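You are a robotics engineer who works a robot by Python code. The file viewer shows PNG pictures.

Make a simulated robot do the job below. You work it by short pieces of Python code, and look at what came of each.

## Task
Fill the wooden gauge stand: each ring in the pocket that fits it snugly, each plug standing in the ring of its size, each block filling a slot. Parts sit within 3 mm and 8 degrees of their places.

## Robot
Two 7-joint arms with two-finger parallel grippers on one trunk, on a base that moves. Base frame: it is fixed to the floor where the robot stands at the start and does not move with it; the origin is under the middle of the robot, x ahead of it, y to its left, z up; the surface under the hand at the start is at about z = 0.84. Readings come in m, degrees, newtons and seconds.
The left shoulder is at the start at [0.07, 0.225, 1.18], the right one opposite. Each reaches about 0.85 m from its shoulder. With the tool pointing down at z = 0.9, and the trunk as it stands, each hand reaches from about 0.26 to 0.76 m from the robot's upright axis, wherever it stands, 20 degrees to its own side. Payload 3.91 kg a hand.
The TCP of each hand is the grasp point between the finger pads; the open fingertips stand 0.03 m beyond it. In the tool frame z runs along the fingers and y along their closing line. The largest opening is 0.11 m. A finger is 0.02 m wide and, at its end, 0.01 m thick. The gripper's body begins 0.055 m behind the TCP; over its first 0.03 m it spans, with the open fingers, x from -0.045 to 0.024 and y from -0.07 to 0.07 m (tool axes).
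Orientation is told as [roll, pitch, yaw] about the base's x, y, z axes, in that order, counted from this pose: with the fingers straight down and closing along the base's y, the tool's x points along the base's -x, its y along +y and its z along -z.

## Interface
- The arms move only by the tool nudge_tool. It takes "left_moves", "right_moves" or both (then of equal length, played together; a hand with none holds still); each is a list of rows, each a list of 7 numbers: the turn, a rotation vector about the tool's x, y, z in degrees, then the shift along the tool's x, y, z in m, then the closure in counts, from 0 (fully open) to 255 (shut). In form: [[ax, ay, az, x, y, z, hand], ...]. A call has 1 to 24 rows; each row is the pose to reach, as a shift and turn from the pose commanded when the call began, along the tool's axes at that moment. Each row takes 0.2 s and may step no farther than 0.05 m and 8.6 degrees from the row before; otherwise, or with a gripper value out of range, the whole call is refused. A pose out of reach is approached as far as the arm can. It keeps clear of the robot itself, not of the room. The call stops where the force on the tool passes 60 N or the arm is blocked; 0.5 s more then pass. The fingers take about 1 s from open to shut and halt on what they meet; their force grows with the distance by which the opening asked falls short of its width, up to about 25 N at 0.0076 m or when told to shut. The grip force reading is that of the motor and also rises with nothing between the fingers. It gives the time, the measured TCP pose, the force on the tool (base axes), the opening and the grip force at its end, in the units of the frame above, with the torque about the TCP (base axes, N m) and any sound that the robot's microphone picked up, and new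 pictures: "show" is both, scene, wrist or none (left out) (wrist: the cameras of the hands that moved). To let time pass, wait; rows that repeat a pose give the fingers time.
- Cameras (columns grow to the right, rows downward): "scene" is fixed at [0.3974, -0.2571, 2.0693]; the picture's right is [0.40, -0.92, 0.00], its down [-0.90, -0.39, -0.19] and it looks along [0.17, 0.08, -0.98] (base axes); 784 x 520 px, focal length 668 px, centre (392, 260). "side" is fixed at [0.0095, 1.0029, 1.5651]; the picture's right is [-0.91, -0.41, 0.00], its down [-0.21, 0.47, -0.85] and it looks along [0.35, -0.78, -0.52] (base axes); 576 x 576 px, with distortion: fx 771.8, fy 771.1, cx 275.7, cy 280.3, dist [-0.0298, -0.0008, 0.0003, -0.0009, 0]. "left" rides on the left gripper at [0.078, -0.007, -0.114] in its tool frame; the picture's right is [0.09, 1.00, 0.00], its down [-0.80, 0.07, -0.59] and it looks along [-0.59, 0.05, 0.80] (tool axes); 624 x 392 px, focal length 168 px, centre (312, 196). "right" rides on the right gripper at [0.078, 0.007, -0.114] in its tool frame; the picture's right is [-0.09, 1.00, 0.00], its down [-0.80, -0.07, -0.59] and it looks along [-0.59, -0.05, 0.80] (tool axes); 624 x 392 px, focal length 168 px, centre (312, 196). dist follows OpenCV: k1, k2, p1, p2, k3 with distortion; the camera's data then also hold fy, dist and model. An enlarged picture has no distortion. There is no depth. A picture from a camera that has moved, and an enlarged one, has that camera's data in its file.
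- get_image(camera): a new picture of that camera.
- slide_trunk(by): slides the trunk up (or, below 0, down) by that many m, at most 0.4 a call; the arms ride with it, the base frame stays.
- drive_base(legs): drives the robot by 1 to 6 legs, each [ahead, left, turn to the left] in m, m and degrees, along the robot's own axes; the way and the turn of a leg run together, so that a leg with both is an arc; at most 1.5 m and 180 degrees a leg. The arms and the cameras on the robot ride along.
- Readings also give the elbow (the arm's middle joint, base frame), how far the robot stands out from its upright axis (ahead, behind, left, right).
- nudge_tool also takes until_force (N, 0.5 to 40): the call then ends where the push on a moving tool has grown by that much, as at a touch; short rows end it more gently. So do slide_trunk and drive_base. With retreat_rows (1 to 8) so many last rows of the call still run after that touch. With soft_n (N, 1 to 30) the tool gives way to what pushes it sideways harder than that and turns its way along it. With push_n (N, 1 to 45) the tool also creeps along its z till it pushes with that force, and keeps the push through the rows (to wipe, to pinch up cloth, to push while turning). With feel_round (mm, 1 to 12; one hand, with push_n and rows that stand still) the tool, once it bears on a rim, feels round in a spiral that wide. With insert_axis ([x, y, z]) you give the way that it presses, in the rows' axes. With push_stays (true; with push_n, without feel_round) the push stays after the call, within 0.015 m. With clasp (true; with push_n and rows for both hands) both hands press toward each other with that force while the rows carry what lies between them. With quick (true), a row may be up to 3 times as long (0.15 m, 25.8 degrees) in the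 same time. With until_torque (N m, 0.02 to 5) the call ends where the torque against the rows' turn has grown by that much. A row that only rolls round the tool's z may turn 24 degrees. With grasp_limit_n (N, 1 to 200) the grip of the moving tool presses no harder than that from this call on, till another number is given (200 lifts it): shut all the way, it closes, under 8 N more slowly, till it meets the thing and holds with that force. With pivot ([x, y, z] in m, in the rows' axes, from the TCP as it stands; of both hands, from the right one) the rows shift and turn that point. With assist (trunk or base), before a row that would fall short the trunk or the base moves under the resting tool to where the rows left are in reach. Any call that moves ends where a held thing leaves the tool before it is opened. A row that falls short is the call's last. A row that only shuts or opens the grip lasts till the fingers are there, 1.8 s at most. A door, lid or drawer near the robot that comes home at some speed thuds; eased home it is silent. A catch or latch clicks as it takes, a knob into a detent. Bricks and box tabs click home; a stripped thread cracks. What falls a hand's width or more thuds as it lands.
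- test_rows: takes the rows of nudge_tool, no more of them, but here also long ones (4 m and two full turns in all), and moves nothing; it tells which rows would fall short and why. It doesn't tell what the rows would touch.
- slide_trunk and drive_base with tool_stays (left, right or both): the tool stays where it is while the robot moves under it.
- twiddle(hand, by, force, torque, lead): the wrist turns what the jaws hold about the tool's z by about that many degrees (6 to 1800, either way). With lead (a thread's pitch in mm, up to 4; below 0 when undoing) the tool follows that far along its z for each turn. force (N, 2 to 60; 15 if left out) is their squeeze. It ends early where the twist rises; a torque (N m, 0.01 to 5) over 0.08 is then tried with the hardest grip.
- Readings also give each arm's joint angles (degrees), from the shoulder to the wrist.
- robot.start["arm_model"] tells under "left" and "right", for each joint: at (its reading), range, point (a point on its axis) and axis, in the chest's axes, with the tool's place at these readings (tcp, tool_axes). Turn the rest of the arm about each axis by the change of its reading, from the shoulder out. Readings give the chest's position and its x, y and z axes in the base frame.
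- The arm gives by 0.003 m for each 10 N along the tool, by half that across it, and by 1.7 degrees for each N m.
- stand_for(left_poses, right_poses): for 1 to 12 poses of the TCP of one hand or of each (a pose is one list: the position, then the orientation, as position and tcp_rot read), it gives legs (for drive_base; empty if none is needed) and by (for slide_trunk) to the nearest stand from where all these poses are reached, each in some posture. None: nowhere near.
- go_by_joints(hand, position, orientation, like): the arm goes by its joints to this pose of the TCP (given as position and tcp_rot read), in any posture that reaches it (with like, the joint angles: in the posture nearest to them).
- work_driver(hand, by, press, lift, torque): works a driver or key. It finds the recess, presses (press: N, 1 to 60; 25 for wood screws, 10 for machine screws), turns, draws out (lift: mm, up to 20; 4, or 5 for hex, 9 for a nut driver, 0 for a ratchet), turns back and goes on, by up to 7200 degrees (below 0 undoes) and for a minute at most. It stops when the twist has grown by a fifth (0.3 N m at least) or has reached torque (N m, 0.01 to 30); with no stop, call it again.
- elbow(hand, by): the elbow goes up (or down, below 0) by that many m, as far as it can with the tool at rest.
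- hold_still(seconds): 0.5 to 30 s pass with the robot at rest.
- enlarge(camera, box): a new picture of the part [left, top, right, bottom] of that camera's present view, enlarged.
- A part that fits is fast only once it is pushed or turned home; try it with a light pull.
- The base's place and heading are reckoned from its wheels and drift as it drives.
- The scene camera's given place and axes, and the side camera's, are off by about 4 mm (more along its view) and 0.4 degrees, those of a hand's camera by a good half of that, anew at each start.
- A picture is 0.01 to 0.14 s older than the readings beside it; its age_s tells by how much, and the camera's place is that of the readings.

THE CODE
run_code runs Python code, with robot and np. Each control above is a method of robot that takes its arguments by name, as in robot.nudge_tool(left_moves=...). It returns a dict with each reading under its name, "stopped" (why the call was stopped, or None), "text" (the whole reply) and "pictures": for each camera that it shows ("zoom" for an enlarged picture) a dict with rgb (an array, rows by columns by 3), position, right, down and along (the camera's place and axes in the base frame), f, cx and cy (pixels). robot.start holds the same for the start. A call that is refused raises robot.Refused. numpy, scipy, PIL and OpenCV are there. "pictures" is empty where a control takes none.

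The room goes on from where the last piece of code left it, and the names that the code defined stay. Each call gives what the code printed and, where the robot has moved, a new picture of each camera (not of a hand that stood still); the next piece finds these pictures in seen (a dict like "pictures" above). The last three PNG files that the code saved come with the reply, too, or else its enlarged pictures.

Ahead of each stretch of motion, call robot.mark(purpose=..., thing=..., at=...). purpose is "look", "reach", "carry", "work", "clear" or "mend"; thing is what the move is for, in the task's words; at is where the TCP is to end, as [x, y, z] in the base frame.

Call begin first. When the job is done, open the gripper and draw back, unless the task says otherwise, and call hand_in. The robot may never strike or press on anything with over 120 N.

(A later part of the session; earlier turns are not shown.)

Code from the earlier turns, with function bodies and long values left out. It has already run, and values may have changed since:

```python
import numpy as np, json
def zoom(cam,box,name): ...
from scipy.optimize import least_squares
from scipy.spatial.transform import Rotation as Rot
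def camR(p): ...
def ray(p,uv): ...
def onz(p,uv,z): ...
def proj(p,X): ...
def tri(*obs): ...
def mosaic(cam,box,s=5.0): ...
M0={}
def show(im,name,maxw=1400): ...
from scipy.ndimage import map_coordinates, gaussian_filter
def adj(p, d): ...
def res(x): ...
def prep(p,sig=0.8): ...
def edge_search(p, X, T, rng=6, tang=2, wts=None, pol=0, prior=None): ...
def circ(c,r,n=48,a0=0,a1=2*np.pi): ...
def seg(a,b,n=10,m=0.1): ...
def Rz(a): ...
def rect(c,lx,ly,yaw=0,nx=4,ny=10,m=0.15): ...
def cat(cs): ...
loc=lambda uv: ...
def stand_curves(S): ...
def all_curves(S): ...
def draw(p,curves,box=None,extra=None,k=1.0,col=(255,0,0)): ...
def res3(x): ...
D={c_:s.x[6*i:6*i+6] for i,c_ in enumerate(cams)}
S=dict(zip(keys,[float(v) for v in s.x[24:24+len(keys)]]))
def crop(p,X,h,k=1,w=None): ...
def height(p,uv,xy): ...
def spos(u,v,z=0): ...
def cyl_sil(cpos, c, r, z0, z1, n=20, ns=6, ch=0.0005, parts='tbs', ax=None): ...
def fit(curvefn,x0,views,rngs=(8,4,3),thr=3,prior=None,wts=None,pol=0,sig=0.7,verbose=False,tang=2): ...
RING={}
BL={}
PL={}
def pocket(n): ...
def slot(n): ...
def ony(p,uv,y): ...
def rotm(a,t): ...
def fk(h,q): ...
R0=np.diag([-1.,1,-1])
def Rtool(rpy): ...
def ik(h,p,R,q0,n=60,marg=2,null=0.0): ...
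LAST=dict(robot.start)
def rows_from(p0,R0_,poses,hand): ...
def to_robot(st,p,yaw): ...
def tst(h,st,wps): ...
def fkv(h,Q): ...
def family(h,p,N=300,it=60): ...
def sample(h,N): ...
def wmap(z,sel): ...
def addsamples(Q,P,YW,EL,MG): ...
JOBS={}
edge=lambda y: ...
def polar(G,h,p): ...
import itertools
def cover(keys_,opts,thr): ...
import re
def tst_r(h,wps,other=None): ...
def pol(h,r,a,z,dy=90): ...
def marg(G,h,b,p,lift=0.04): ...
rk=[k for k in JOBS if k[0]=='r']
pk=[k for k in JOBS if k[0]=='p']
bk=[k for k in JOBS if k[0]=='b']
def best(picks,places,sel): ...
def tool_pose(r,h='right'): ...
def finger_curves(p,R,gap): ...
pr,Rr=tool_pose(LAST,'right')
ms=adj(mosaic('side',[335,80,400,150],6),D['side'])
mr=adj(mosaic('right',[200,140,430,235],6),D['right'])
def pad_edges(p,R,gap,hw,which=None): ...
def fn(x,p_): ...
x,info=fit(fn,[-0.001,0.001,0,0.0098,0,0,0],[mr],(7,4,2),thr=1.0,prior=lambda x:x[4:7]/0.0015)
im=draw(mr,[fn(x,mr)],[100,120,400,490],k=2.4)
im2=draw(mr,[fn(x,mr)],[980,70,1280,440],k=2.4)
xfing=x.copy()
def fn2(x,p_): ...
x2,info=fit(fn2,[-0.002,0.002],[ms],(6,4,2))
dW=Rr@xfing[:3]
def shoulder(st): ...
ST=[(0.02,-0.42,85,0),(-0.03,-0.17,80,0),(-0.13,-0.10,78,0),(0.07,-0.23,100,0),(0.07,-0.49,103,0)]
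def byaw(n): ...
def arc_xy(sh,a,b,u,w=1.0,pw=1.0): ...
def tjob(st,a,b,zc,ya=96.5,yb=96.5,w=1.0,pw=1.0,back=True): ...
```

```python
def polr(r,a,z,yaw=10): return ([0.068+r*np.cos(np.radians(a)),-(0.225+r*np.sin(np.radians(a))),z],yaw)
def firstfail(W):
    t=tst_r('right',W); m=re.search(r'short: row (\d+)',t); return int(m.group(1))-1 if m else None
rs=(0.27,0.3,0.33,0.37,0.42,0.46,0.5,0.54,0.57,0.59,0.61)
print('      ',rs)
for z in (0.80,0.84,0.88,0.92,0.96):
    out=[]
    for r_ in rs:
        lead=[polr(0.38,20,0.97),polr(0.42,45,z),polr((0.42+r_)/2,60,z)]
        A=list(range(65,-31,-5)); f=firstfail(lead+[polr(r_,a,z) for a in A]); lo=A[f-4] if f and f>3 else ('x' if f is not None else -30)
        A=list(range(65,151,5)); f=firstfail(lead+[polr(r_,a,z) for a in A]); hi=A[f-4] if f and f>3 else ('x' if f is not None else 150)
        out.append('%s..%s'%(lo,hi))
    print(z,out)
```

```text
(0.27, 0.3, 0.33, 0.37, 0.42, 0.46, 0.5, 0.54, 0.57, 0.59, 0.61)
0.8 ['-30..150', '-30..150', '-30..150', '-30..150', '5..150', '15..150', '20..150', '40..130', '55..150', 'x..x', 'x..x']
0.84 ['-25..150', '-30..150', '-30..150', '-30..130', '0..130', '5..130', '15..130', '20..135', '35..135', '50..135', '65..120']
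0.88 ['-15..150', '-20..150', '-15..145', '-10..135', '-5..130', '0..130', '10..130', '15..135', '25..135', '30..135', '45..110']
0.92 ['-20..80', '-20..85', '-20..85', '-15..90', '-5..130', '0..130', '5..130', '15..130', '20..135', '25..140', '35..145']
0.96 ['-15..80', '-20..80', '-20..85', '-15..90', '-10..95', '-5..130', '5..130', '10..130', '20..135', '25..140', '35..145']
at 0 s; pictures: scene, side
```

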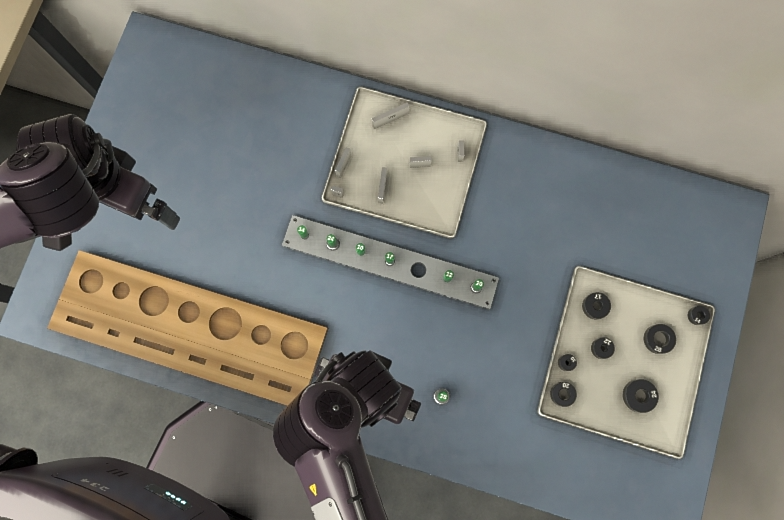

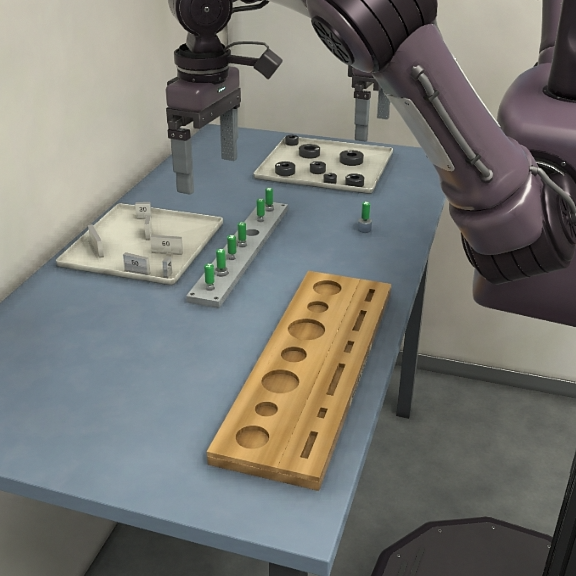

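```python
G=np.array(np.meshgrid(np.arange(-0.16,0.201,0.01),np.arange(-0.55,0.1,0.01),np.arange(50,104,2.5),[0.04],indexing='ij')).reshape(4,-1).T
th=np.radians(G[:,2]); okG=np.ones(len(G),bool)
for cx_,cy_ in [(-0.04,0.12),(-0.04,-0.12),(-0.25,0.12),(-0.25,-0.12)]:
    X_=G[:,0]+cx_*np.cos(th)-cy_*np.sin(th); Y_=G[:,1]+cx_*np.sin(th)+cy_*np.cos(th); okG&=X_<edge(Y_)-0.07
okG&=(np.hypot(G[:,0]-0.39,G[:,1]+0.77)>0.40); G=G[okG]
def slack(G,p):
    r,a,z,x,y=polar(G,'right',p)
    amin=np.interp(r,[0.3,0.37,0.42,0.46,0.5,0.54,0.57,0.59,0.61],[-15,-10,0,5,15,20,35,50,65])
    m=np.min([a-amin,131-a,(0.61-r)*500,(r-0.28)*500,np.maximum(82-a,(r-0.41)*300)],0); return m
PK={k:slack(G,v[0]) for k,v in JOBS.items()}; PC={k:slack(G,v[1]) for k,v in JOBS.items()}
sel=np.arange(len(G)); cache={}
def B(a,b):
    key=(tuple(sorted(a)),tuple(sorted(b)))
    if key not in cache: cache[key]=best(a,b,sel)
    return cache[key]
out=[]
for c1,c2 in itertools.permutations(rk,2):
    rest=[k for k in rk if k not in(c1,c2)]
    for bits in range(32):
        s1=[k for i,k in enumerate(rest) if bits>>i&1]; s2=[k for k in rest if k not in s1]
        a=B(s1+[c1],s1); b=B(s2+[c2],s2+[c1]); c=B(pk,pk+[c2])
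        out.append((min(a[0],b[0]),a[0]+b[0]+c[0],s1,c1,s2,c2,a,b,c))
out.sort(key=lambda t:(-t[0],-t[1]))
for o in out[:4]: print(o[2:6],[(round(m),g) for m,g in o[6:]])
out=[]
for c1 in bk:
    rest=[k for k in bk if k!=c1]
    for bits in range(32):
        s1=[k for i,k in enumerate(rest) if bits>>i&1]; s2=[k for k in rest if k not in s1]
        a=B(s1+[c1],s1); b=B(s2,s2+[c1]); out.append((min(a[0],b[0]),a[0]+b[0],s1,c1,s2,a,b))
out.sort(key=lambda t:(-t[0],-t[1]))
for o in out[:4]: print(o[2:5],[(round(m),g) for m,g in o[5:]])
```

```text
(['r17', 'r24', 'r14'], 'r28', ['r12', 'r10'], 'r20') [(5, array([ 0.01, -0.43, 85.  ,  0.04])), (4, array([-0.04, -0.15, 75.  ,  0.04])), (7, array([-0.14, -0.03, 67.5 ,  0.04]))]
(['r24', 'r14'], 'r28', ['r17', 'r12', 'r10'], 'r20') [(5, array([ 0.01, -0.43, 85.  ,  0.04])), (0, array([-0.07, -0.3 , 90.  ,  0.04])), (7, array([-0.14, -0.03, 67.5 ,  0.04]))]
(['r17', 'r14'], 'r28', ['r12', 'r10', 'r24'], 'r20') [(14, array([ 0.01, -0.48, 87.5 ,  0.04])), (0, array([-0.09, -0.27, 85.  ,  0.04])), (7, array([-0.14, -0.03, 67.5 ,  0.04]))]
(['r17', 'r12', 'r14'], 'r28', ['r10', 'r24'], 'r20') [(2, array([ 0.02, -0.46, 95.  ,  0.04])), (0, array([-0.09, -0.27, 85.  ,  0.04])), (7, array([-0.14, -0.03, 67.5 ,  0.04]))]
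(['b60', 'b40', 'b30'], 'b20', ['b50', 'b75']) [(9, array([  0.09,  -0.49, 102.5 ,   0.04])), (7, array([  0.07,  -0.24, 100.  ,   0.04]))]
(['b50', 'b20', 'b75'], 'b30', ['b60', 'b40']) [(6, array([ 0.06, -0.23, 97.5 ,  0.04])), (11, array([  0.07,  -0.49, 102.5 ,   0.04]))]
(['b50', 'b20', 'b75'], 'b60', ['b40', 'b30']) [(6, array([ 0.06, -0.23, 97.5 ,  0.04])), (9, array([  0.09,  -0.49, 102.5 ,   0.04]))]
(['b60', 'b40', 'b30'], 'b50', ['b20', 'b75']) [(9, array([  0.09,  -0.49, 102.5 ,   0.04])), (6, array([ 0.06, -0.23, 97.5 ,  0.04]))]
at 0 s; pictures: none, as the robot has not moved
```

```python
ST=[(0.01,-0.43,85,0.04),(-0.04,-0.15,75,0.04),(-0.14,-0.03,67.5,0.04),(0.06,-0.23,97.5,0.04),(0.07,-0.49,102.5,0.04)]
for k in('r17','r24','r14'): print(k,tjob(ST[0],*JOBS[k],0.96,pw=1.4))
print(tjob(ST[0],JOBS['r28'][0],None,0.96))
def leg_to(st,cur):
    d=(Rz(-np.radians(cur[2]))@[st[0]-cur[0],st[1]-cur[1],0])[:2]; th=np.radians(st[2]-cur[2])
    if abs(th)>1e-4: d=(Rz(-th/2)@[*d,0])[:2]*(th/2)/np.sin(th/2)
    return [float(d[0]),float(d[1]),float(np.degrees(th))]
LOG=[]
def rep(r,full=False):
    global LAST
    LAST={**LAST,**{k:v for k,v in r.items() if k not in('pictures',)}}; LOG.append({k:v for k,v in r.items() if k!='pictures'})
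    if full: print(r['text'])
    else: print('t',r['clock'],'stop:',r['stopped'],'pos',r['right_position'],r['right_tcp_rot'],'F',r['right_ft_force'],'T',r['right_wrist_torque'],'gap',r['right_finger_gap'],r['right_grasp_force'],'q',r['right_joint angles'],'chest',r['chest position'],{k:v for k,v in r.items() if k not in robot.start})
    return r
leg=leg_to(ST[0],LAST['robot x, y, heading']); print(leg)
robot.mark(purpose='reach',thing='ring 17',at=[0.681,-0.535,0.91])
r=rep(robot.slide_trunk(by=0.04))
r=rep(robot.drive_base(legs=[leg]),True)
```

```text
r17 ok
r24 ok
r14 ok
ok
[-0.3115320188058464, -0.3548547595236636, 85.2]
t 1.1 stop: None pos [0.3833, -0.2267, 1.167] [0.0, 0.1, 0.0] F [0.3, -0.2, 0.3] T [0.0, -0.03, -0.01] gap 0.1099 0.1 q [-11.3, 140.5, 38.1, 122.2, -71.2, 49.6, 153.9] chest [0.004, -0.0011, 1.2199] {}
clock: 5.1
left_position: [-0.1182, 0.0684, 1.2237]
left_tcp_rot: [0.1, 0.1, 85.1]
left_ft_force: [-0.1, -0.2, -0.4]
left_wrist_torque: [-0.01, -0.03, 0.04]
left_finger_gap: 0.11
left_grasp_force: 0.0
left_joint angles: [151.1, 22.7, -131.1, 89.9, -83.8, 53.8, 139.1]
left_elbow: [-0.2917, -0.1814, 1.4595]
right_position: [0.2746, -0.0649, 1.1688]
right_tcp_rot: [0.0, 0.0, 85.0]
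right_ft_force: [0.1, 0.2, 0.1]
right_wrist_torque: [-0.02, 0.03, -0.01]
right_finger_gap: 0.1099
right_grasp_force: 0.0
right_joint angles: [-11.4, 140.6, 38.0, 122.0, -71.2, 49.7, 153.7]
right_elbow: [0.4316, -0.3294, 1.4524]
trunk travel left (down, up): [-0.715, 0.225]
robot x, y, heading: [0.0107, -0.4236, 85.1]
stands out: [0.533, 0.265, 0.404, 0.485]
chest position: [0.0163, -0.4236, 1.2199]
chest axes: [[0.0858, 0.9963, -0.0027], [-0.9963, 0.0858, 0.001], [0.0012, 0.0026, 1.0]]
cut short: leg 1
at 5 s; pictures: scene, right, left, side
```

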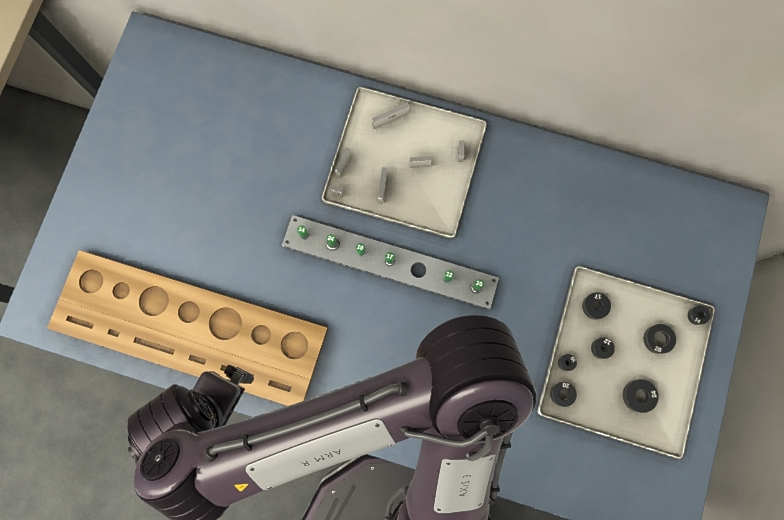

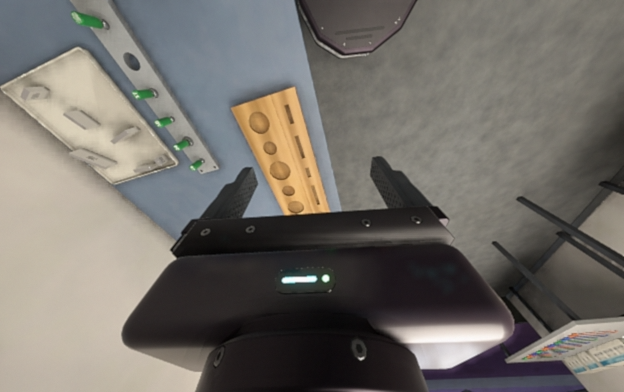

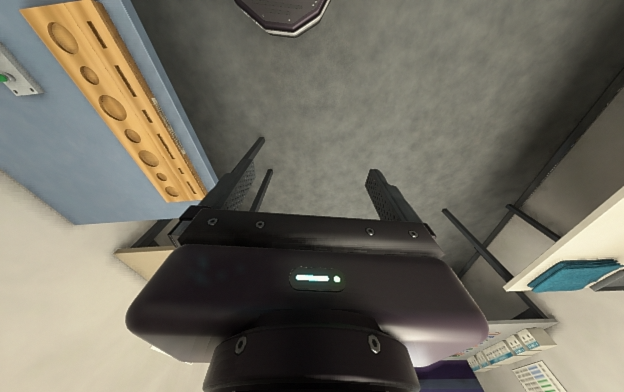

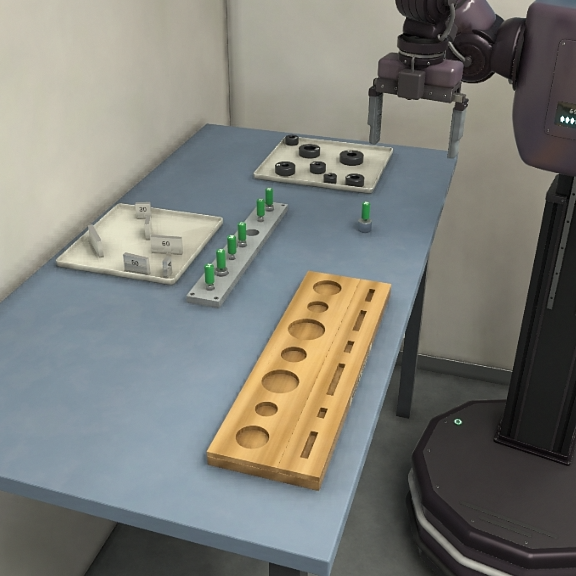

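```python
def set_handeye(gap_off):
    global HE_R,HE_t,xfing
    def fn(x,p_): return pad_edges(pr+Rr@x[:3],Rr@Rot.from_rotvec(x[4:7]).as_matrix(),0.11+gap_off,x[3])
    xfing,info=fit(fn,xfing,[mr],(5,3,2),thr=1.0,prior=lambda x:x[4:7]/0.0015)
    Rt=Rr@Rot.from_rotvec(xfing[4:7]).as_matrix(); pt=pr+Rr@xfing[:3]
    HE_R=Rt.T@camR(mr).T; HE_t=Rt.T@(mr['position']-pt); return info
print(set_handeye(0.0017),xfing*1000,HE_t)
NOM_R=Rr.T@camR(M0['right']).T; NOM_t=Rr.T@(M0['right']['position']-pr)
def cam_from_tool(p,pos,R):
    q=dict(p); C=R@HE_R; q['position']=pos+R@HE_t; q['right'],q['down'],q['along']=C.T; return q
def tool_from_cam(p):
    R=camR(p).T@HE_R.T; return p['position']-R@HE_t,R
def rpy(R): return Rot.from_matrix(R@R0).as_euler('xyz',degrees=True)
def tool_reading(p):   # from picture data (finer than tcp_rot)
    R=camR(p).T@NOM_R.T; return np.array(p['position'])-R@NOM_t,R
# odometry->world:  X_w = Rz(a) X_o + t
OW=dict(a=0.0,t=np.zeros(3))
def o2w(p,R): return Rz(OW['a'])@p+OW['t'],Rz(OW['a'])@R
def w2o(p,R): return Rz(-OW['a'])@(p-OW['t']),Rz(-OW['a'])@R
def guess_cam(m): return cam_from_tool(m,*o2w(*tool_reading(m)))
def hand_occl(p,X,gap,held=None):
    # True where a world point is hidden by the gripper (ray test in tool frame)
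    pos,R=tool_from_cam(p); Xt=(X-pos)@R; o=HE_t; d=Xt-o; hid=np.zeros(len(X),bool)
    boxes=[((-0.05,-0.078,-0.12),(0.027,0.078,-0.053))]
    for sg in(1,-1):
        a,b=sorted((sg*(gap/2-0.002),sg*(gap/2+0.013))); boxes.append(((-0.012,a,-0.06),(0.012,b,0.032)))
        a,b=sorted((sg*(gap/2-0.002),sg*(gap/2+0.019))); boxes.append(((-0.014,a,-0.06),(0.014,b,0.008)))
    if held is not None: boxes+=held
    for lo,hi in boxes:
        t0=(np.array(lo)-o)/d; t1=(np.array(hi)-o)/d; tn=np.minimum(t0,t1).max(1); tf=np.maximum(t0,t1).min(1)
        hid|=(tn<tf)&(tn<0.995)&(tf>0)
    return hid
def locate(m,curves,gap,rngs=(14,7,3,2),held=None,occ=None,ptilt=0.004,pz=0.004,thr=2.5,init=None):
    p=init if init is not None else guess_cam(m); prep(p); p0=p; X,T=curves; x=np.zeros(6)
    for rng in rngs:
        p=adj(p0,x); mm,n,st=edge_search(p,X,T,rng); ok=(st>thr)&~hand_occl(p,X,gap,held)
        if occ is not None: ok&=~occ(p,X)
        sg=max(0.6,rng/4)
        def r(x):
            e=((proj(adj(p0,x),X[ok])-mm[ok])*n[ok]).sum(1)
            return np.r_[np.sign(e)*np.sqrt(2*np.log1p(0.5*(e/sg)**2)),x[:2]/0.02,x[2]/pz,x[3:5]/ptilt,x[5]/0.03]
        s=least_squares(r,x,x_scale=0.001,max_nfev=40); x=s.x
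    p=adj(p0,x); e=((proj(p,X[ok])-mm[ok])*n[ok]).sum(1)
    locate.ok=ok; locate.sd=np.sqrt(np.diag(np.linalg.inv(s.jac.T@s.jac)))
    return p,(int(ok.sum()),int((np.abs(e)<1).sum()),round(float(np.median(np.abs(e))),2))
def update_OW(p,m,yaw=True):
    pw,Rw=tool_from_cam(p); po,Ro=tool_reading(m)
    rv=Rot.from_matrix(Rw@Ro.T).as_rotvec()
    if yaw: OW['a']=rv[2]
    old=Rz(OW['a'])@po+OW['t']; OW['t']=pw-Rz(OW['a'])@po
    print('tool W',pw,rpy(Rw).round(2),'W-reading mm',((pw-po)*1000).round(2),'rot',np.degrees(rv).round(2))
    return pw,Rw
m=mosaic('right',[130,70,340,220],5)
p,info=locate(m,cat(list(all_curves(S).values())),0.11,(30,15,7,3,2)); print(info,locate.sd*1000)
pw,Rw=update_OW(p,m); print(OW, tool_reading(m)[0])
show(draw(p,list(all_curves(S).values()),[0,0,1050,750]),'a')
ms=adj(mosaic('side',[360,95,475,170],5),D['side'])
show(draw(ms,[pad_edges(pw,Rw,0.1117,xfing[3])],[0,0,575,375],k=2.4),'b')
L=seen['left']
for uv in[(445,210),(508,206),(624,75),(500,200)]: print(onz(L,uv,0))
for uv in[(505,290),(624,172),(624,300)]: print([onz(L,uv,z) for z in(0.75,0.9,1.0)])
```

```text
[(124, 121, 0.2)] [-1.8805  1.1898  2.2445  9.732   1.7517 -0.0357  1.0583] [ 0.0769  0.0066 -0.1153]
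(451, 451, 0.14) [0.2474 0.3069 0.2719 0.7143 0.6216 0.2622]
tool W [ 0.2697 -0.0641  1.1665] [-0.02  0.09 86.17] W-reading mm [-4.76  3.48 -2.91] rot [-0.  -0.1  1.1]
{'a': np.float64(0.01920970771056345), 't': array([-0.006 , -0.0018, -0.0029])} [ 0.2744 -0.0676  1.1695]
[-1.5224  1.1526  0.    ]
[-2.149   1.0966  0.    ]
[-2.1357 -0.0034  0.    ]
[-2.0138  1.0184  0.    ]
[array([-1.5475,  1.2801,  0.75  ]), array([-1.1822,  0.9502,  0.9   ]), array([-0.9387,  0.7303,  1.    ])]
[array([-1.3457,  0.3006,  0.75  ]), array([-1.032 ,  0.2208,  0.9   ]), array([-0.8228,  0.1676,  1.    ])]
[array([-2.6171,  1.448 ,  0.75  ]), array([-1.9787,  1.0753,  0.9   ]), array([-1.5531,  0.8267,  1.    ])]
at 5 s; pictures: a.png, b.png
```

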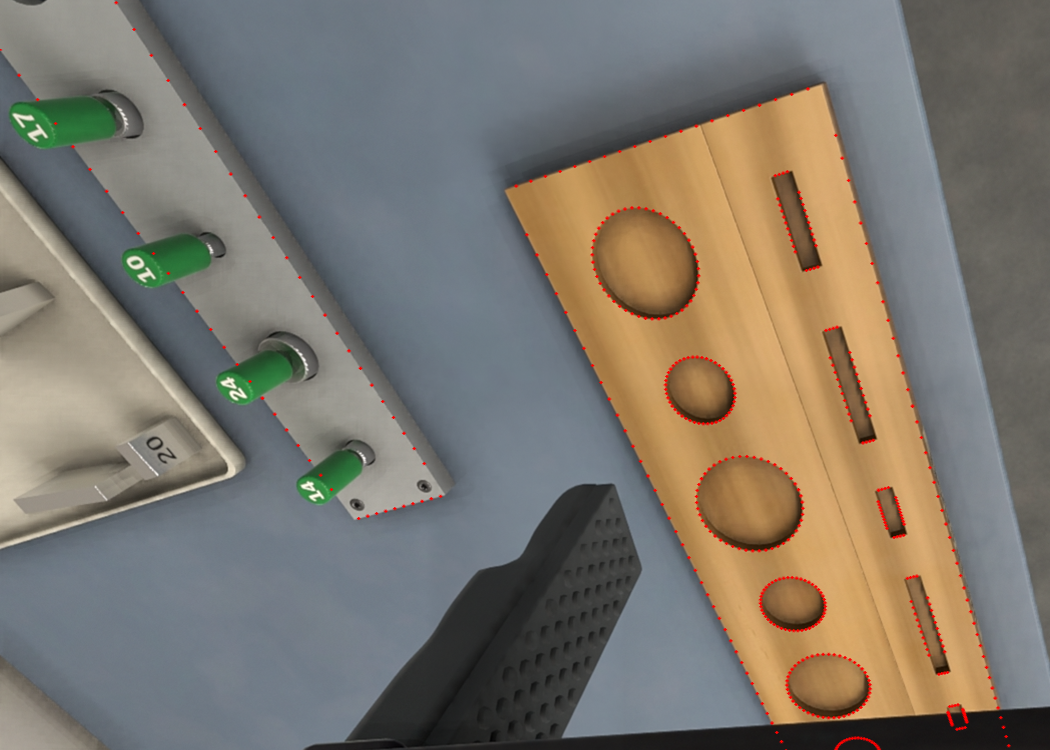

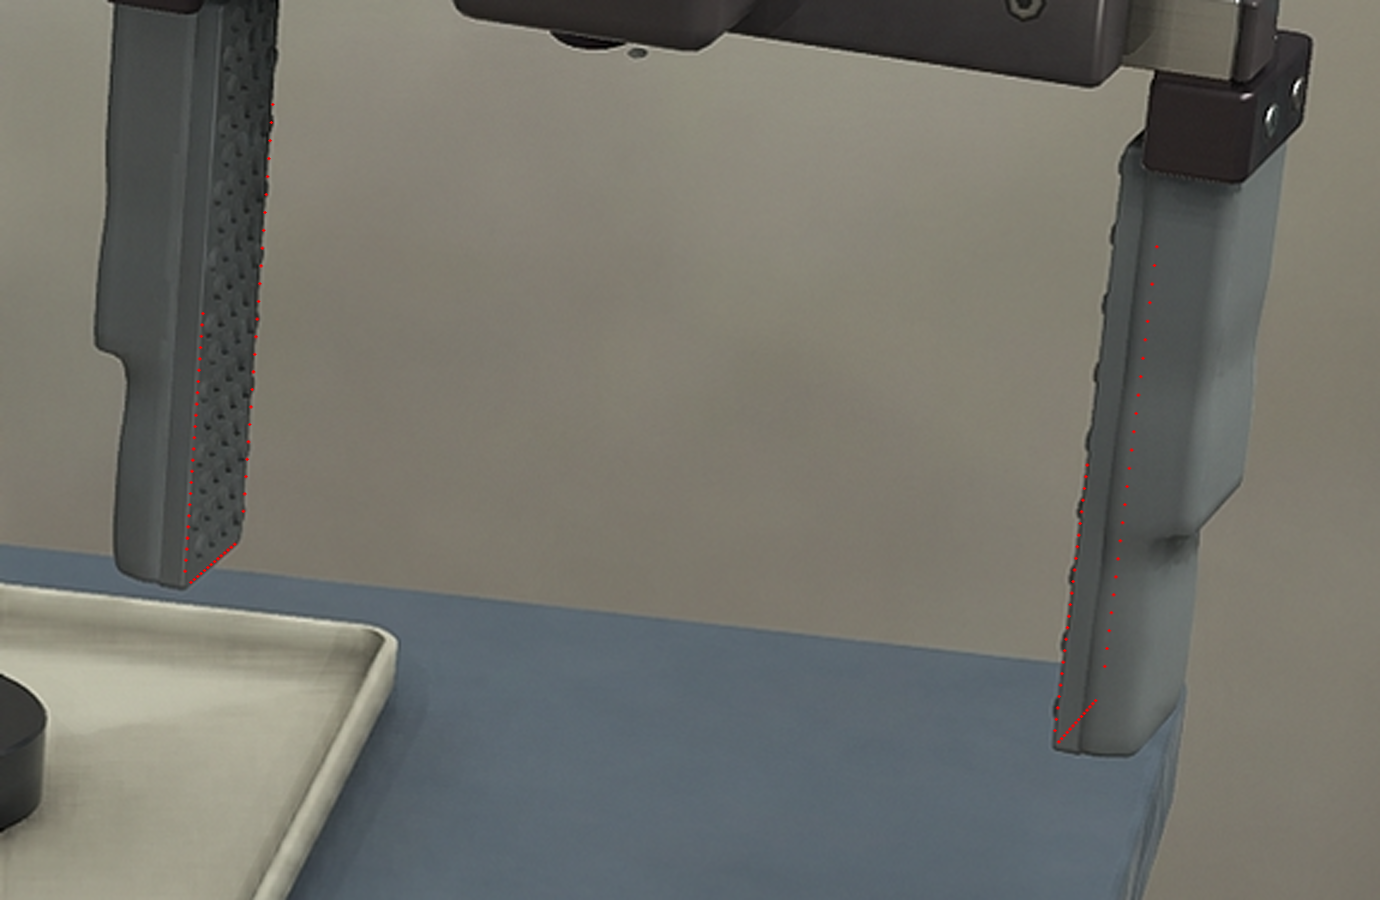

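```python
CMD=[pw.copy(),Rtool([0,0,rpy(Rw)[2]])]; HAND=0
def cnt(gap): return int(round((1-gap/0.11)*255))
def base_w():
    b=LAST['robot x, y, heading']; p=Rz(OW['a'])@[b[0],b[1],0]+OW['t']; return (p[0],p[1],b[2]+np.degrees(OW['a']))
def sstep(t): t=np.clip(t,0,1); return t*t*(3-2*t)
def plan(p1,R1,zc,up=0.012,down=0.008,dr=0.09,dd=0.09,w=1.0,pw=1.4,nmax=24,a0=0.010,vmax=0.047,start=None):
    p0,Ra=start or CMD; p1=np.array(p1,float); sh=shoulder(base_w())
    u=np.linspace(0,1,1500); u=sstep(u); xy=arc_xy(sh,p0,p1,u,w,pw); d=np.r_[0,np.cumsum(np.linalg.norm(np.diff(xy,axis=0),axis=1))]; L=d[-1]
    dr=min(dr,L*0.55); dd=min(dd,L*0.45); q=lambda t:np.sqrt(np.clip(1-(1-np.clip(t,0,1))**2,0,1))
    if p0[2]+up<=zc: z=p0[2]+up+(zc-p0[2]-up)*q(d/dr)
    else: up=0; z=zc+(p0[2]-zc)*(1-np.clip(d/dr,0,1))**2
    if p1[2]+down<zc: z=z-(zc-p1[2]-down)*(1-q((L-d)/dd))
    else: down=0; z=z+(p1[2]-zc)*sstep(1-(L-d)/dd)
    Pp=np.c_[xy,z]; f=d/L
    Pp=np.r_[[p0],Pp,[p1]]; f=np.r_[0,f,1]
    s=np.r_[0,np.cumsum(np.linalg.norm(np.diff(Pp,axis=0),axis=1))]+np.arange(len(Pp))*1e-10
    ds=0.001; sg=np.linspace(0,s[-1],int(s[-1]/ds)+2); ds=sg[1]; Pg=np.stack([np.interp(sg,s,Pp[:,i]) for i in range(3)],1); fg=sstep(np.interp(sg,s,f))*0.5+0.5*np.interp(sg,s,f)
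    rv=Rot.from_matrix(R1@Ra.T).as_rotvec(); ang=np.degrees(np.linalg.norm(rv))
    Tg=np.gradient(gaussian_filter(Pg,(6,0),mode='nearest'),axis=0); Tg/=np.linalg.norm(Tg,axis=1,keepdims=True); kap=np.linalg.norm(np.gradient(Tg,axis=0),axis=1)/ds
    a=a0
    while True:
        v=np.minimum(np.minimum(vmax,np.sqrt(1.6*a/np.maximum(kap,1e-6))),7.8/np.maximum(ang*np.gradient(fg)/ds,1e-6)); v[0]=v[-1]=0.003
        for i in range(1,len(v)): v[i]=min(v[i],np.sqrt(v[i-1]**2+2*a*ds))
        for i in range(len(v)-2,-1,-1): v[i]=min(v[i],np.sqrt(v[i+1]**2+2*a*ds))
        t=np.r_[0,np.cumsum(ds/((v[1:]+v[:-1])/2))]; N=int(np.ceil(t[-1]))
        if N<=nmax or a>0.06: break
        a*=1.08
    si=np.interp(np.arange(1,N+1)/N*t[-1],t,sg); plan.a=a; plan.L=s[-1]
    return [(np.array([np.interp(x,sg,Pg[:,i]) for i in range(3)]),Rot.from_rotvec(rv*np.interp(x,sg,fg)).as_matrix()@Ra) for x in si]
OBST={}
for n in RING: OBST['r%d'%n]=[(*RING[n]['c'],RING[n]['d']/2,0.860)]
for n in PL: OBST['p%d'%n]=[(*PL[n]['c'],0.008,0.898),(*PL[n]['c'],n/2000,0.858)]
def block_obst(c,yaw,n,zt): return [(*(np.array(c[:2])+t*np.array([-np.sin(yaw),np.cos(yaw)])),0.0055,zt) for t in np.linspace(-n/2000+0.004,n/2000-0.004,max(2,n//5))]
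for n in BL: OBST['b%d'%n]=block_obst(BL[n]['c'],BL[n]['yaw'],n,0.877)
def clearance(poses,gap,held=(),skip=(),start=None):
    # held: list of (x,y in tool, radius, depth below TCP)
    P=[start or CMD]+list(poses); worst={}
    for (a,Ra),(b,Rb) in zip(P[:-1],P[1:]):
        for t in np.linspace(0,1,8):
            p=a+(b-a)*t; R=Ra if t<0.5 else Rb
            body=[(x,sg*(gap/2+0.005),0.006,0.03) for sg in(1,-1) for x in(-0.005,0.005)]+[(x,sg*(gap/2+0.01),0.008,0.005) for sg in(1,-1) for x in(-0.005,0.005)]+list(held)
            for bx,by,br,dep in body:
                c=p+R@[bx,by,dep]
                for k,os_ in OBST.items():
                    if k in skip: continue
                    for ox,oy,orr,zt in os_:
                        cl=max(np.hypot(c[0]-ox,c[1]-oy)-br-orr,c[2]-zt)
                        if cl<worst.get(k,9): worst[k]=cl
    return [(k,round(float(v)*1000,1)) for k,v in sorted(worst.items(),key=lambda kv:kv[1])[:3]]
def mkrows(poses,hand): return rows_from(CMD[0],CMD[1],poses,hand)
def check(poses,hand=0): return robot.test_rows(right_moves=mkrows(poses,hand))['text']
def go(poses,hand,force_ok=False,**kw):
    global HAND
    rows=mkrows(poses,hand); t=robot.test_rows(right_moves=rows)['text']
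    if 'every row is in reach' not in t and not force_ok: raise RuntimeError(t)
    t0=LAST['clock']; r=robot.nudge_tool(right_moves=rows,**kw); print(len(rows),'rows',round(r['clock']-t0,1),'s',end=' '); rep(r)
    CMD[0],CMD[1]=np.array(poses[-1][0]),poses[-1][1]; HAND=rows[-1][6]
    return r
def ramp(n,a,b,t0=0.15,t1=0.7): return [int(round(a+(b-a)*sstep(((i+1)/n-t0)/(t1-t0)))) for i in range(n)]
YAW=96.5; RD=Rtool([0,0,YAW])
tgt=np.r_[RING[17]['c'],0.905]
ps=plan(tgt,RD,0.965,dr=0.38,dd=0.08); print(base_w(),len(ps),plan.a,plan.L,clearance(ps,0.06),check(ps))
for p_,R_ in ps: print(p_,rpy(R_).round(1))
robot.mark(purpose='reach',thing='ring 17',at=[float(v) for v in w2o(tgt,RD)[0]])
r=go(ps,ramp(len(ps),0,cnt(0.058)))
```

```text
(np.float64(0.01282697064805102), np.float64(-0.4251166867026593), np.float64(86.2006351774952)) 23 0.01 0.8538484087169039 [('r17', 15.0), ('r12', 18.2), ('p17', 37.0)] every row is in reach
[ 0.2747 -0.0627  1.161 ] [ 0.   0.  86.2]
[ 0.2862 -0.0598  1.1488] [ 0.   0.  86.3]
[ 0.3047 -0.0563  1.1303] [ 0.   0.  86.5]
[ 0.3308 -0.0533  1.1059] [ 0.   0.  86.7]
[ 0.3647 -0.053   1.0775] [ 0.   0.  87.1]
[ 0.4011 -0.0568  1.0504] [ 0.   0.  87.5]
[ 0.4385 -0.0654  1.0259] [ 0.  0. 88.]
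[ 0.4765 -0.0789  1.0046] [ 0.   0.  88.6]
[ 0.5141 -0.0978  0.9873] [ 0.   0.  89.2]
[ 0.5504 -0.1221  0.9745] [ 0.  0. 90.]
[ 0.5844 -0.1515  0.967 ] [ 0.   0.  90.7]
[ 0.6148 -0.1853  0.965 ] [ 0.   0.  91.5]
[ 0.641  -0.2226  0.965 ] [ 0.   0.  92.3]
[ 0.6625 -0.2627  0.965 ] [ 0.  0. 93.]
[ 0.6791 -0.3052  0.965 ] [ 0.   0.  93.7]
[ 0.6907 -0.3492  0.965 ] [ 0.   0.  94.4]
[ 0.697  -0.3943  0.965 ] [ 0.  0. 95.]
[ 0.698  -0.4399  0.965 ] [ 0.   0.  95.6]
[ 0.694  -0.4827  0.9622] [ 0.   0.  96.1]
[ 0.6874 -0.5149  0.9484] [ 0.   0.  96.3]
[ 0.6825 -0.5317  0.929 ] [ 0.   0.  96.5]
[ 0.6813 -0.5354  0.9126] [ 0.   0.  96.5]
[ 0.6813 -0.5354  0.905 ] [ 0.   0.  96.5]
23 rows 5.6 s t 10.7 stop: None pos [0.675, -0.5463, 0.9084] [0.0, 0.0, 95.3] F [-0.1, 0.1, 0.7] T [-0.01, -0.01, 0.01] gap 0.0571 0.0 q [37.2, 136.4, -114.3, 94.2, -22.2, 31.4, 49.4] chest [0.0159, -0.4246, 1.2199] {"right joints allow a turn about the tool's z of": [150.0, -270.0]}
at 11 s; pictures: scene, right, side
```

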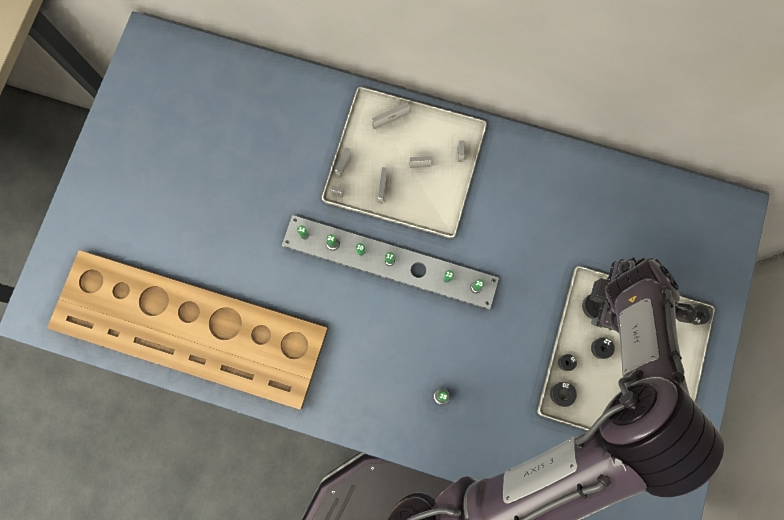

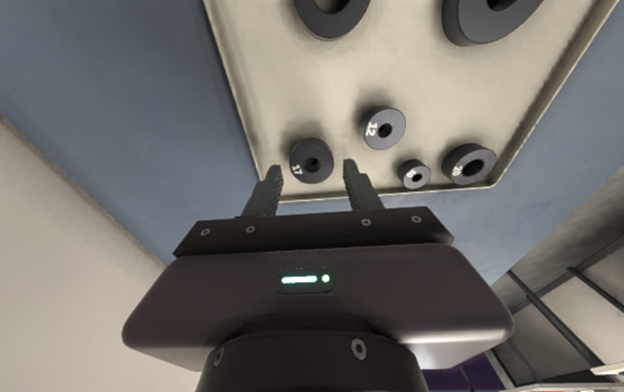

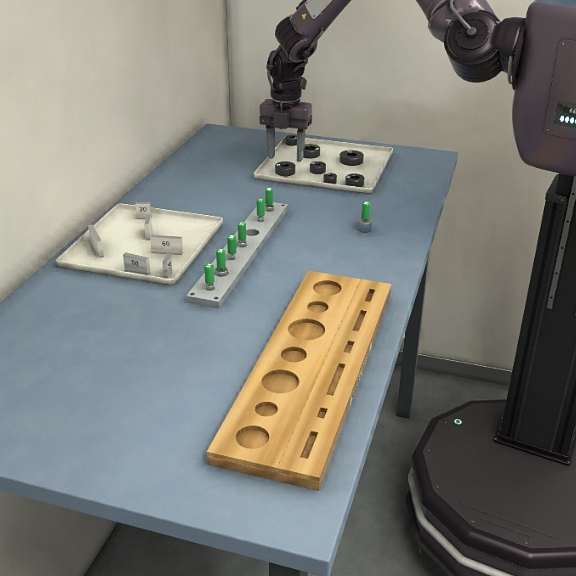

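```python
INTRAY=set(RING)
def ring_curves(cpos,ns):
    return cat([cyl_sil(cpos,RING[n]['c'],RING[n]['d']/2-0.00005,0.8418,0.8598,40) for n in ns])
m=mosaic('right',[250,0,520,215],5)
g=guess_cam(m)
p,info=locate(m,ring_curves(g['position'],INTRAY),0.057,(25,12,6,3)); p,info=locate(m,ring_curves(p['position'],INTRAY),0.057,(4,3,2),init=p); print(info,locate.sd*1000)
pw,Rw=tool_from_cam(p); po,Ro=o2w(*tool_reading(m)); print('W',pw,rpy(Rw),'reading',po,rpy(Ro),'CMD',CMD[0])
show(draw(p,[ring_curves(p['position'],INTRAY),pad_edges(pw,Rw,0.0571+0.0017,xfing[3])],[0,0,1350,1075]),'a')
x,info=fit(lambda x,p_:pad_edges(pw+Rw@[0,x[1],0],Rw,x[0],xfing[3]),[0.0588,0],[p],(4,2),thr=1); print('pad gap',x*1000,info)
q=crop(p,[*RING[17]['c'],0.86],150,3); show(draw(q,[circ((*RING[17]['c'],0.8598),0.0085,24),circ((*RING[17]['c'],0.8418),0.0085,24)],[0,0,900,900]),'b')
```

```text
(403, 316, 0.43) [0.0601 0.1084 0.0507 0.5747 0.3297 0.136 ]
W [ 0.6807 -0.5377  0.9065] [-0.1242 -0.1064 96.4047] reading [ 0.6794 -0.5372  0.9056] [ 0.0418 -0.0573 96.3062] CMD [ 0.6813 -0.5354  0.905 ]
pad gap [58.8988 -0.0233] [(111, 87, 0.45)]
at 11 s; pictures: a.png, b.png
```

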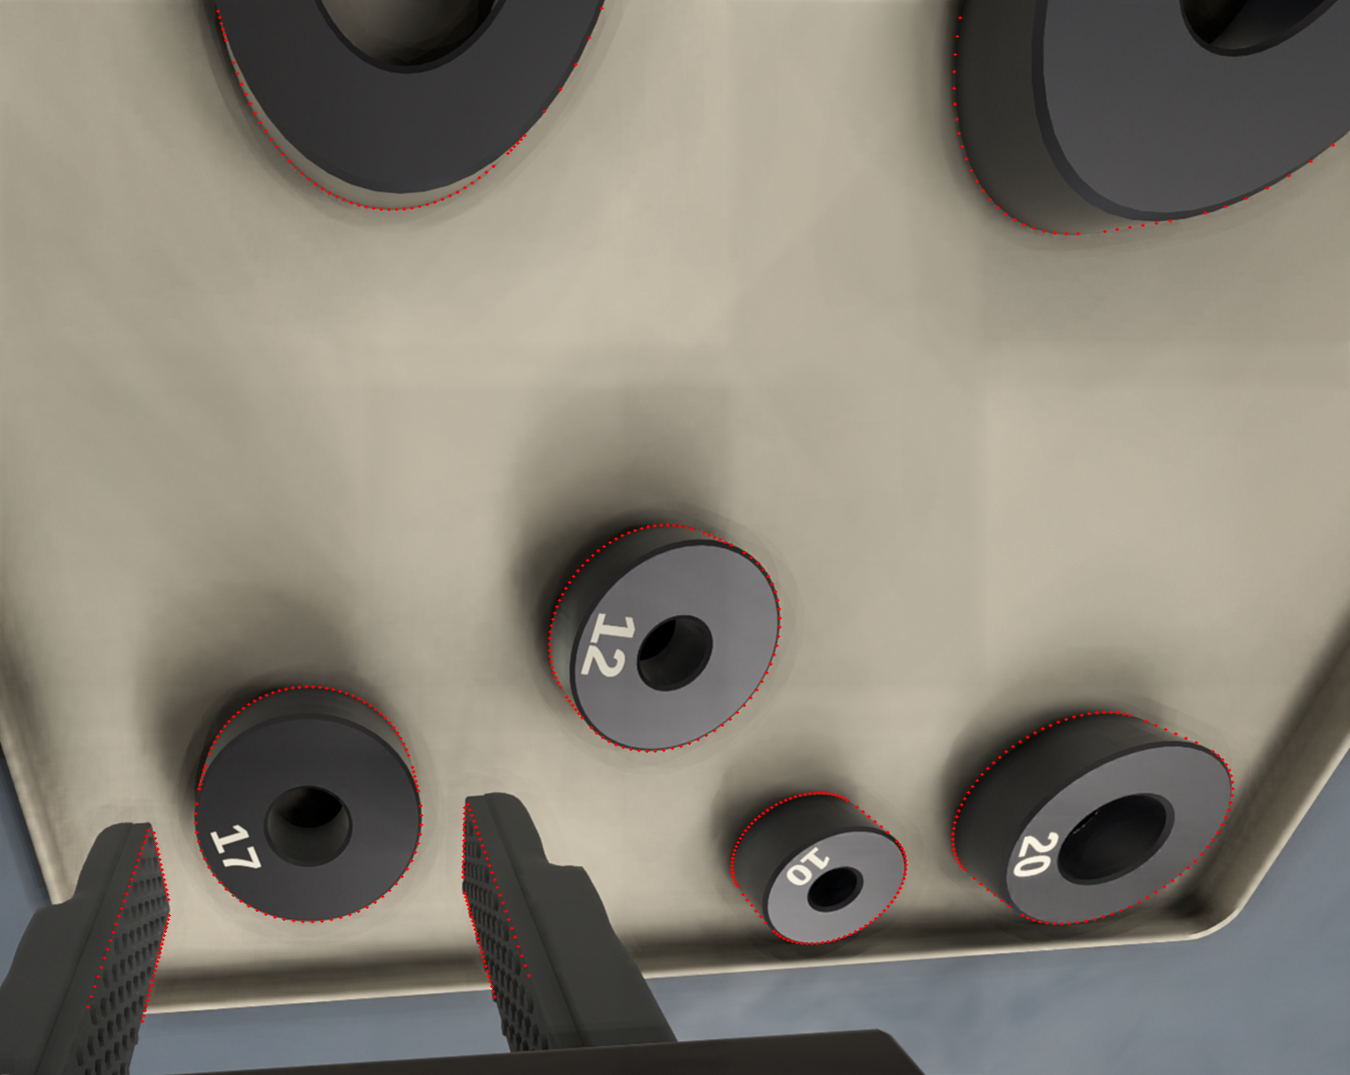

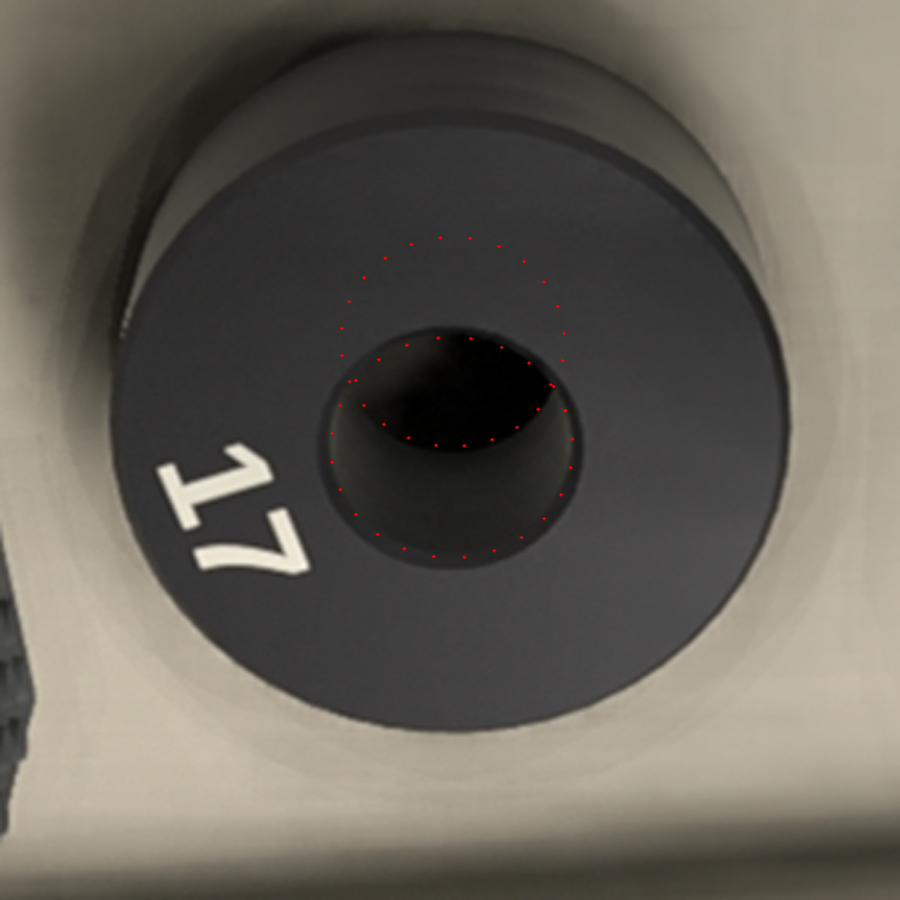

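```python
def cham_sil(cpos,r,z0,z1,ch,n=72,ref=None):
    # outline of a chamfered cylinder about the local z axis; cpos: camera in local frame
    a=(np.arange(n)+0.5)*2*np.pi/n; nn=np.c_[np.cos(a),np.sin(a)]
    k=(nn@np.array(cpos[:2])-r)/(cpos[2]-(z0+z1)/2)
    rr=np.where(np.abs(k)>1,r-ch,r); zz=np.where(k>1,z0,np.where(k>0,z0+ch,np.where(k>-1,z1-ch,z1)))
    return np.c_[nn*rr[:,None],zz],np.c_[-nn[:,1],nn[:,0],0*a]
def ring_curves(cpos,ns):
    out=[]
    for n in ns:
        c=np.r_[RING[n]['c'],0]; X,T=cham_sil(cpos-c,RING[n]['d']/2-0.00003,0.8418,0.8598,0.0008,90); out.append((X+c,T))
    return cat(out)
p,info=locate(m,ring_curves(p['position'],INTRAY),0.057,(4,3,2),init=p); print(info,locate.sd*1000)
pw,Rw=tool_from_cam(p); print(pw,rpy(Rw))
def fit_ring(p,n,z1=0.8598,c0=None,rngs=(5,3,2)):
    c0=RING[n]['c'] if c0 is None else c0
    def fn(x,p_):
        X,T=cham_sil(p_['position']-np.r_[c0[:2],0],RING[n]['d']/2-0.00003,z1-0.018,z1,0.0008,120); return X+x,T
    return fit(fn,[c0[0],c0[1],0],[p],rngs)
x,info=fit_ring(p,17); print(x,info,RING[17]['c'])
def adopt(pw,Rw,g=0.4):
    e=pw-CMD[0]; rv=Rot.from_matrix(Rw@CMD[1].T).as_rotvec()
    print('err mm',(e*1000).round(2),'rot',np.degrees(rv).round(2))
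    CMD[0]=pw.copy(); CMD[1]=Rot.from_rotvec(g*rv).as_matrix()@CMD[1]
adopt(pw,Rw)
def descend(p1,R1,n=3):
    p0,Ra=CMD; rv=Rot.from_matrix(R1@Ra.T).as_rotvec(); out=[]
    for i in range(1,n+1):
        t=i/n; l=sstep(min(1,t*1.6)); out.append((np.r_[p0[:2]+(np.array(p1[:2])-p0[:2])*l,p0[2]+(p1[2]-p0[2])*(0.5*sstep(t)+0.5*t)],Rot.from_rotvec(rv*l).as_matrix()@Ra))
    return out
tgt=np.r_[x[:2],0.8598+x[2]+0.03-0.0073]
ps=descend(tgt,RD); print(clearance(ps,0.057))
robot.mark(purpose='reach',thing='ring 17',at=[float(v) for v in w2o(tgt,RD)[0]])
r=go(ps+[ps[-1]],[HAND]*3+[255])
```

```text
(380, 354, 0.27) [0.0549 0.0866 0.0413 0.441  0.2918 0.1415]
[ 0.6807 -0.5374  0.9062] [-0.0946  0.0604 96.4455]
[ 0.6813 -0.5353 -0.0003] [(117, 117, 0.09)] [ 0.6813 -0.5354]
err mm [-0.62 -2.05  1.17] rot [-0.05 -0.1  -0.05]
[('r17', 3.7), ('r12', 17.2), ('r10', 55.4)]
4 rows 2.4 s t 13.1 stop: None pos [0.6743, -0.544, 0.8849] [0.1, 0.0, 95.2] F [1.0, 0.2, 0.7] T [0.01, -0.04, -0.03] gap 0.046 25.1 q [39.6, 133.4, -116.7, 92.9, -21.2, 29.4, 50.0] chest [0.0161, -0.4246, 1.2199] {"right joints allow a turn about the tool's z of": [150.0, -270.0]}
at 13 s; pictures: scene, right, side
```

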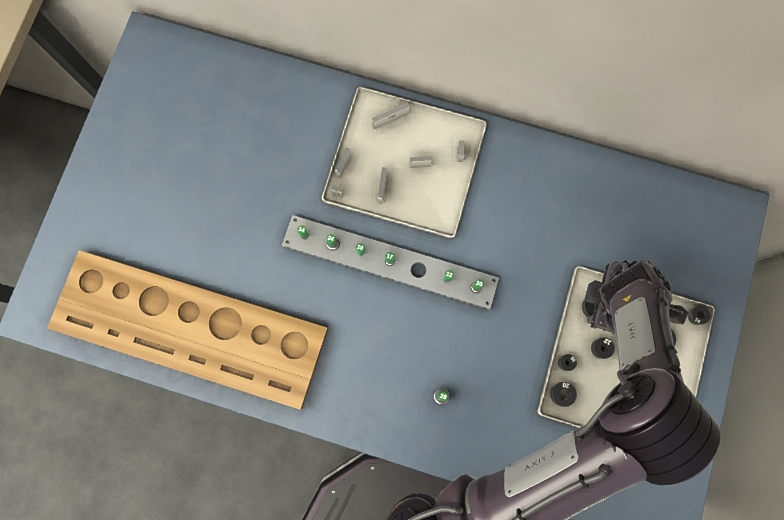

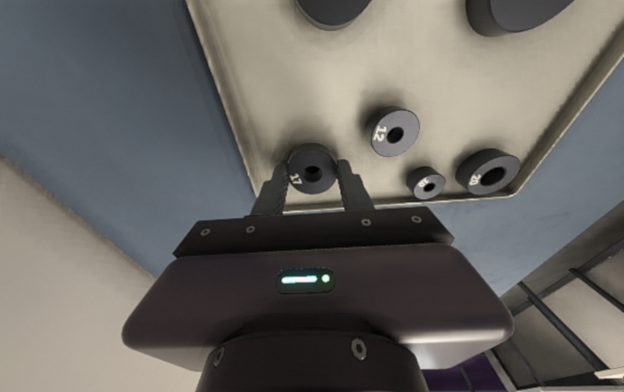

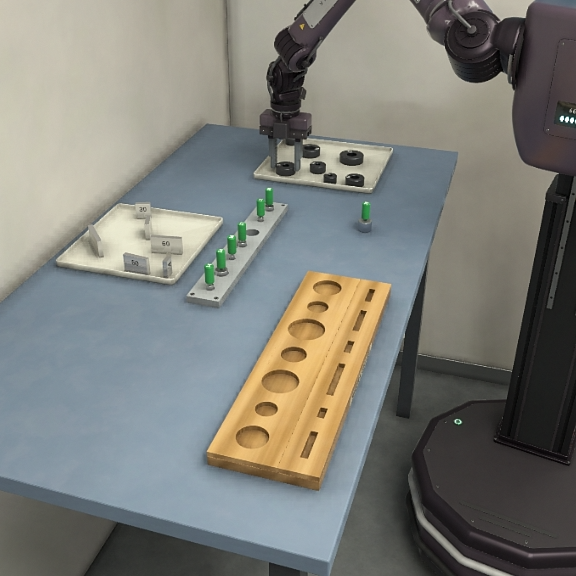

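```python
def ring_box(n): 
    r_=RING[n]['d']/2+0.001; return [((-r_,-r_,0.021),(r_,r_,0.042))]
def held_ring(p,n,gap,x0=(0,0,0.0227,0,0),rngs=(8,4,2),pt=0.03):
    # x: top-face centre in the tool frame, tilt about tool x,y
    pos,R=tool_from_cam(p); r_=RING[n]['d']/2-0.00003; F=np.diag([1.,-1,-1])
    def frame(x): return pos+R@np.array(x[:3]),R@Rot.from_rotvec([x[3],x[4],0]).as_matrix()@F
    o,Rr_=frame(x0); Xs,Ts=cham_sil((p['position']-o)@Rr_,r_,-0.018,0,0.0008,160)
    keep=~hand_occl(p,Xs@Rr_.T+o,gap); Xs,Ts=Xs[keep],Ts[keep]
    def fn(x,p_): o,Rr_=frame(x); return Xs@Rr_.T+o,Ts@Rr_.T
    x,info=fit(fn,x0,[p],rngs,thr=1.5,prior=lambda x:x[3:]/pt)
    o,Rr_=frame(x); held_ring.curve=fn(x,p)
    return x,info,o-0.018*Rr_[:,2],Rr_[:,2]
m=mosaic('right',[265,95,530,215],5); g=cam_from_tool(m,*CMD)
INTRAY.discard(17)
p,info=locate(m,ring_curves(g['position'],INTRAY),0.046,(8,4,2),init=g,ptilt=0.002); print(info,locate.sd*1000)
pw,Rw=tool_from_cam(p); print(pw,rpy(Rw),'cmd',CMD[0],'reading',o2w(*tool_reading(m))[0])
x,info,bot,axn=held_ring(p,17,0.046); print(x[:3]*1000,np.degrees(x[3:]),info,fit.sd*1000,bot,axn)
q=crop(p,[*RING[17]['c'],0.856],170,2.5); show(draw(q,[held_ring.curve],[0,0,850,850]),'a')
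adopt(pw,Rw,0.2)
OBST.pop('r17')
tgt=pocket(17)+[0,0,0.007+0.0407]
ps=plan(tgt,RD,0.96,up=0.02,down=0.004,dr=0.07,dd=0.12); print(len(ps),plan.a,clearance(ps,0.046,[(0,0,0.024,0.041)]))
robot.mark(purpose='carry',thing='ring 17',at=[float(v) for v in w2o(tgt,RD)[0]])
r=go(ps,255)
```

```text
(194, 185, 0.15) [0.0555 0.1312 0.1064 0.8865 0.463  0.229 ]
[ 0.6802 -0.5347  0.8825] [ 0.0936  0.2292 96.4338] cmd [ 0.6813 -0.5353  0.8822] reading [ 0.6797 -0.5345  0.8823]
[ 0.285   0.1423 22.9516] [0.8019 0.0956] [(114, 111, 0.09)] [ 0.0715  0.155   0.1125 11.3544  7.4528] [ 0.6803 -0.5351  0.8416] [-0.0129  0.0042  0.9999]
err mm [-1.13  0.63  0.28] rot [-0.24  0.07 -0.07]
20 0.01 [('r12', 17.5), ('p10', 21.0), ('p17', 21.0)]
20 rows 4.4 s t 17.5 stop: None pos [0.3999, -0.0659, 0.9118] [0.2, 0.0, 95.2] F [0.2, 0.0, -2.1] T [0.01, 0.01, 0.0] gap 0.046 25.4 q [-38.3, 120.1, 16.0, 118.3, -56.2, 8.8, 125.0] chest [0.0176, -0.4213, 1.221] {"right joints allow a turn about the tool's z of": [50.0, -310.0]}
at 18 s; pictures: scene, right, side, a.png
```

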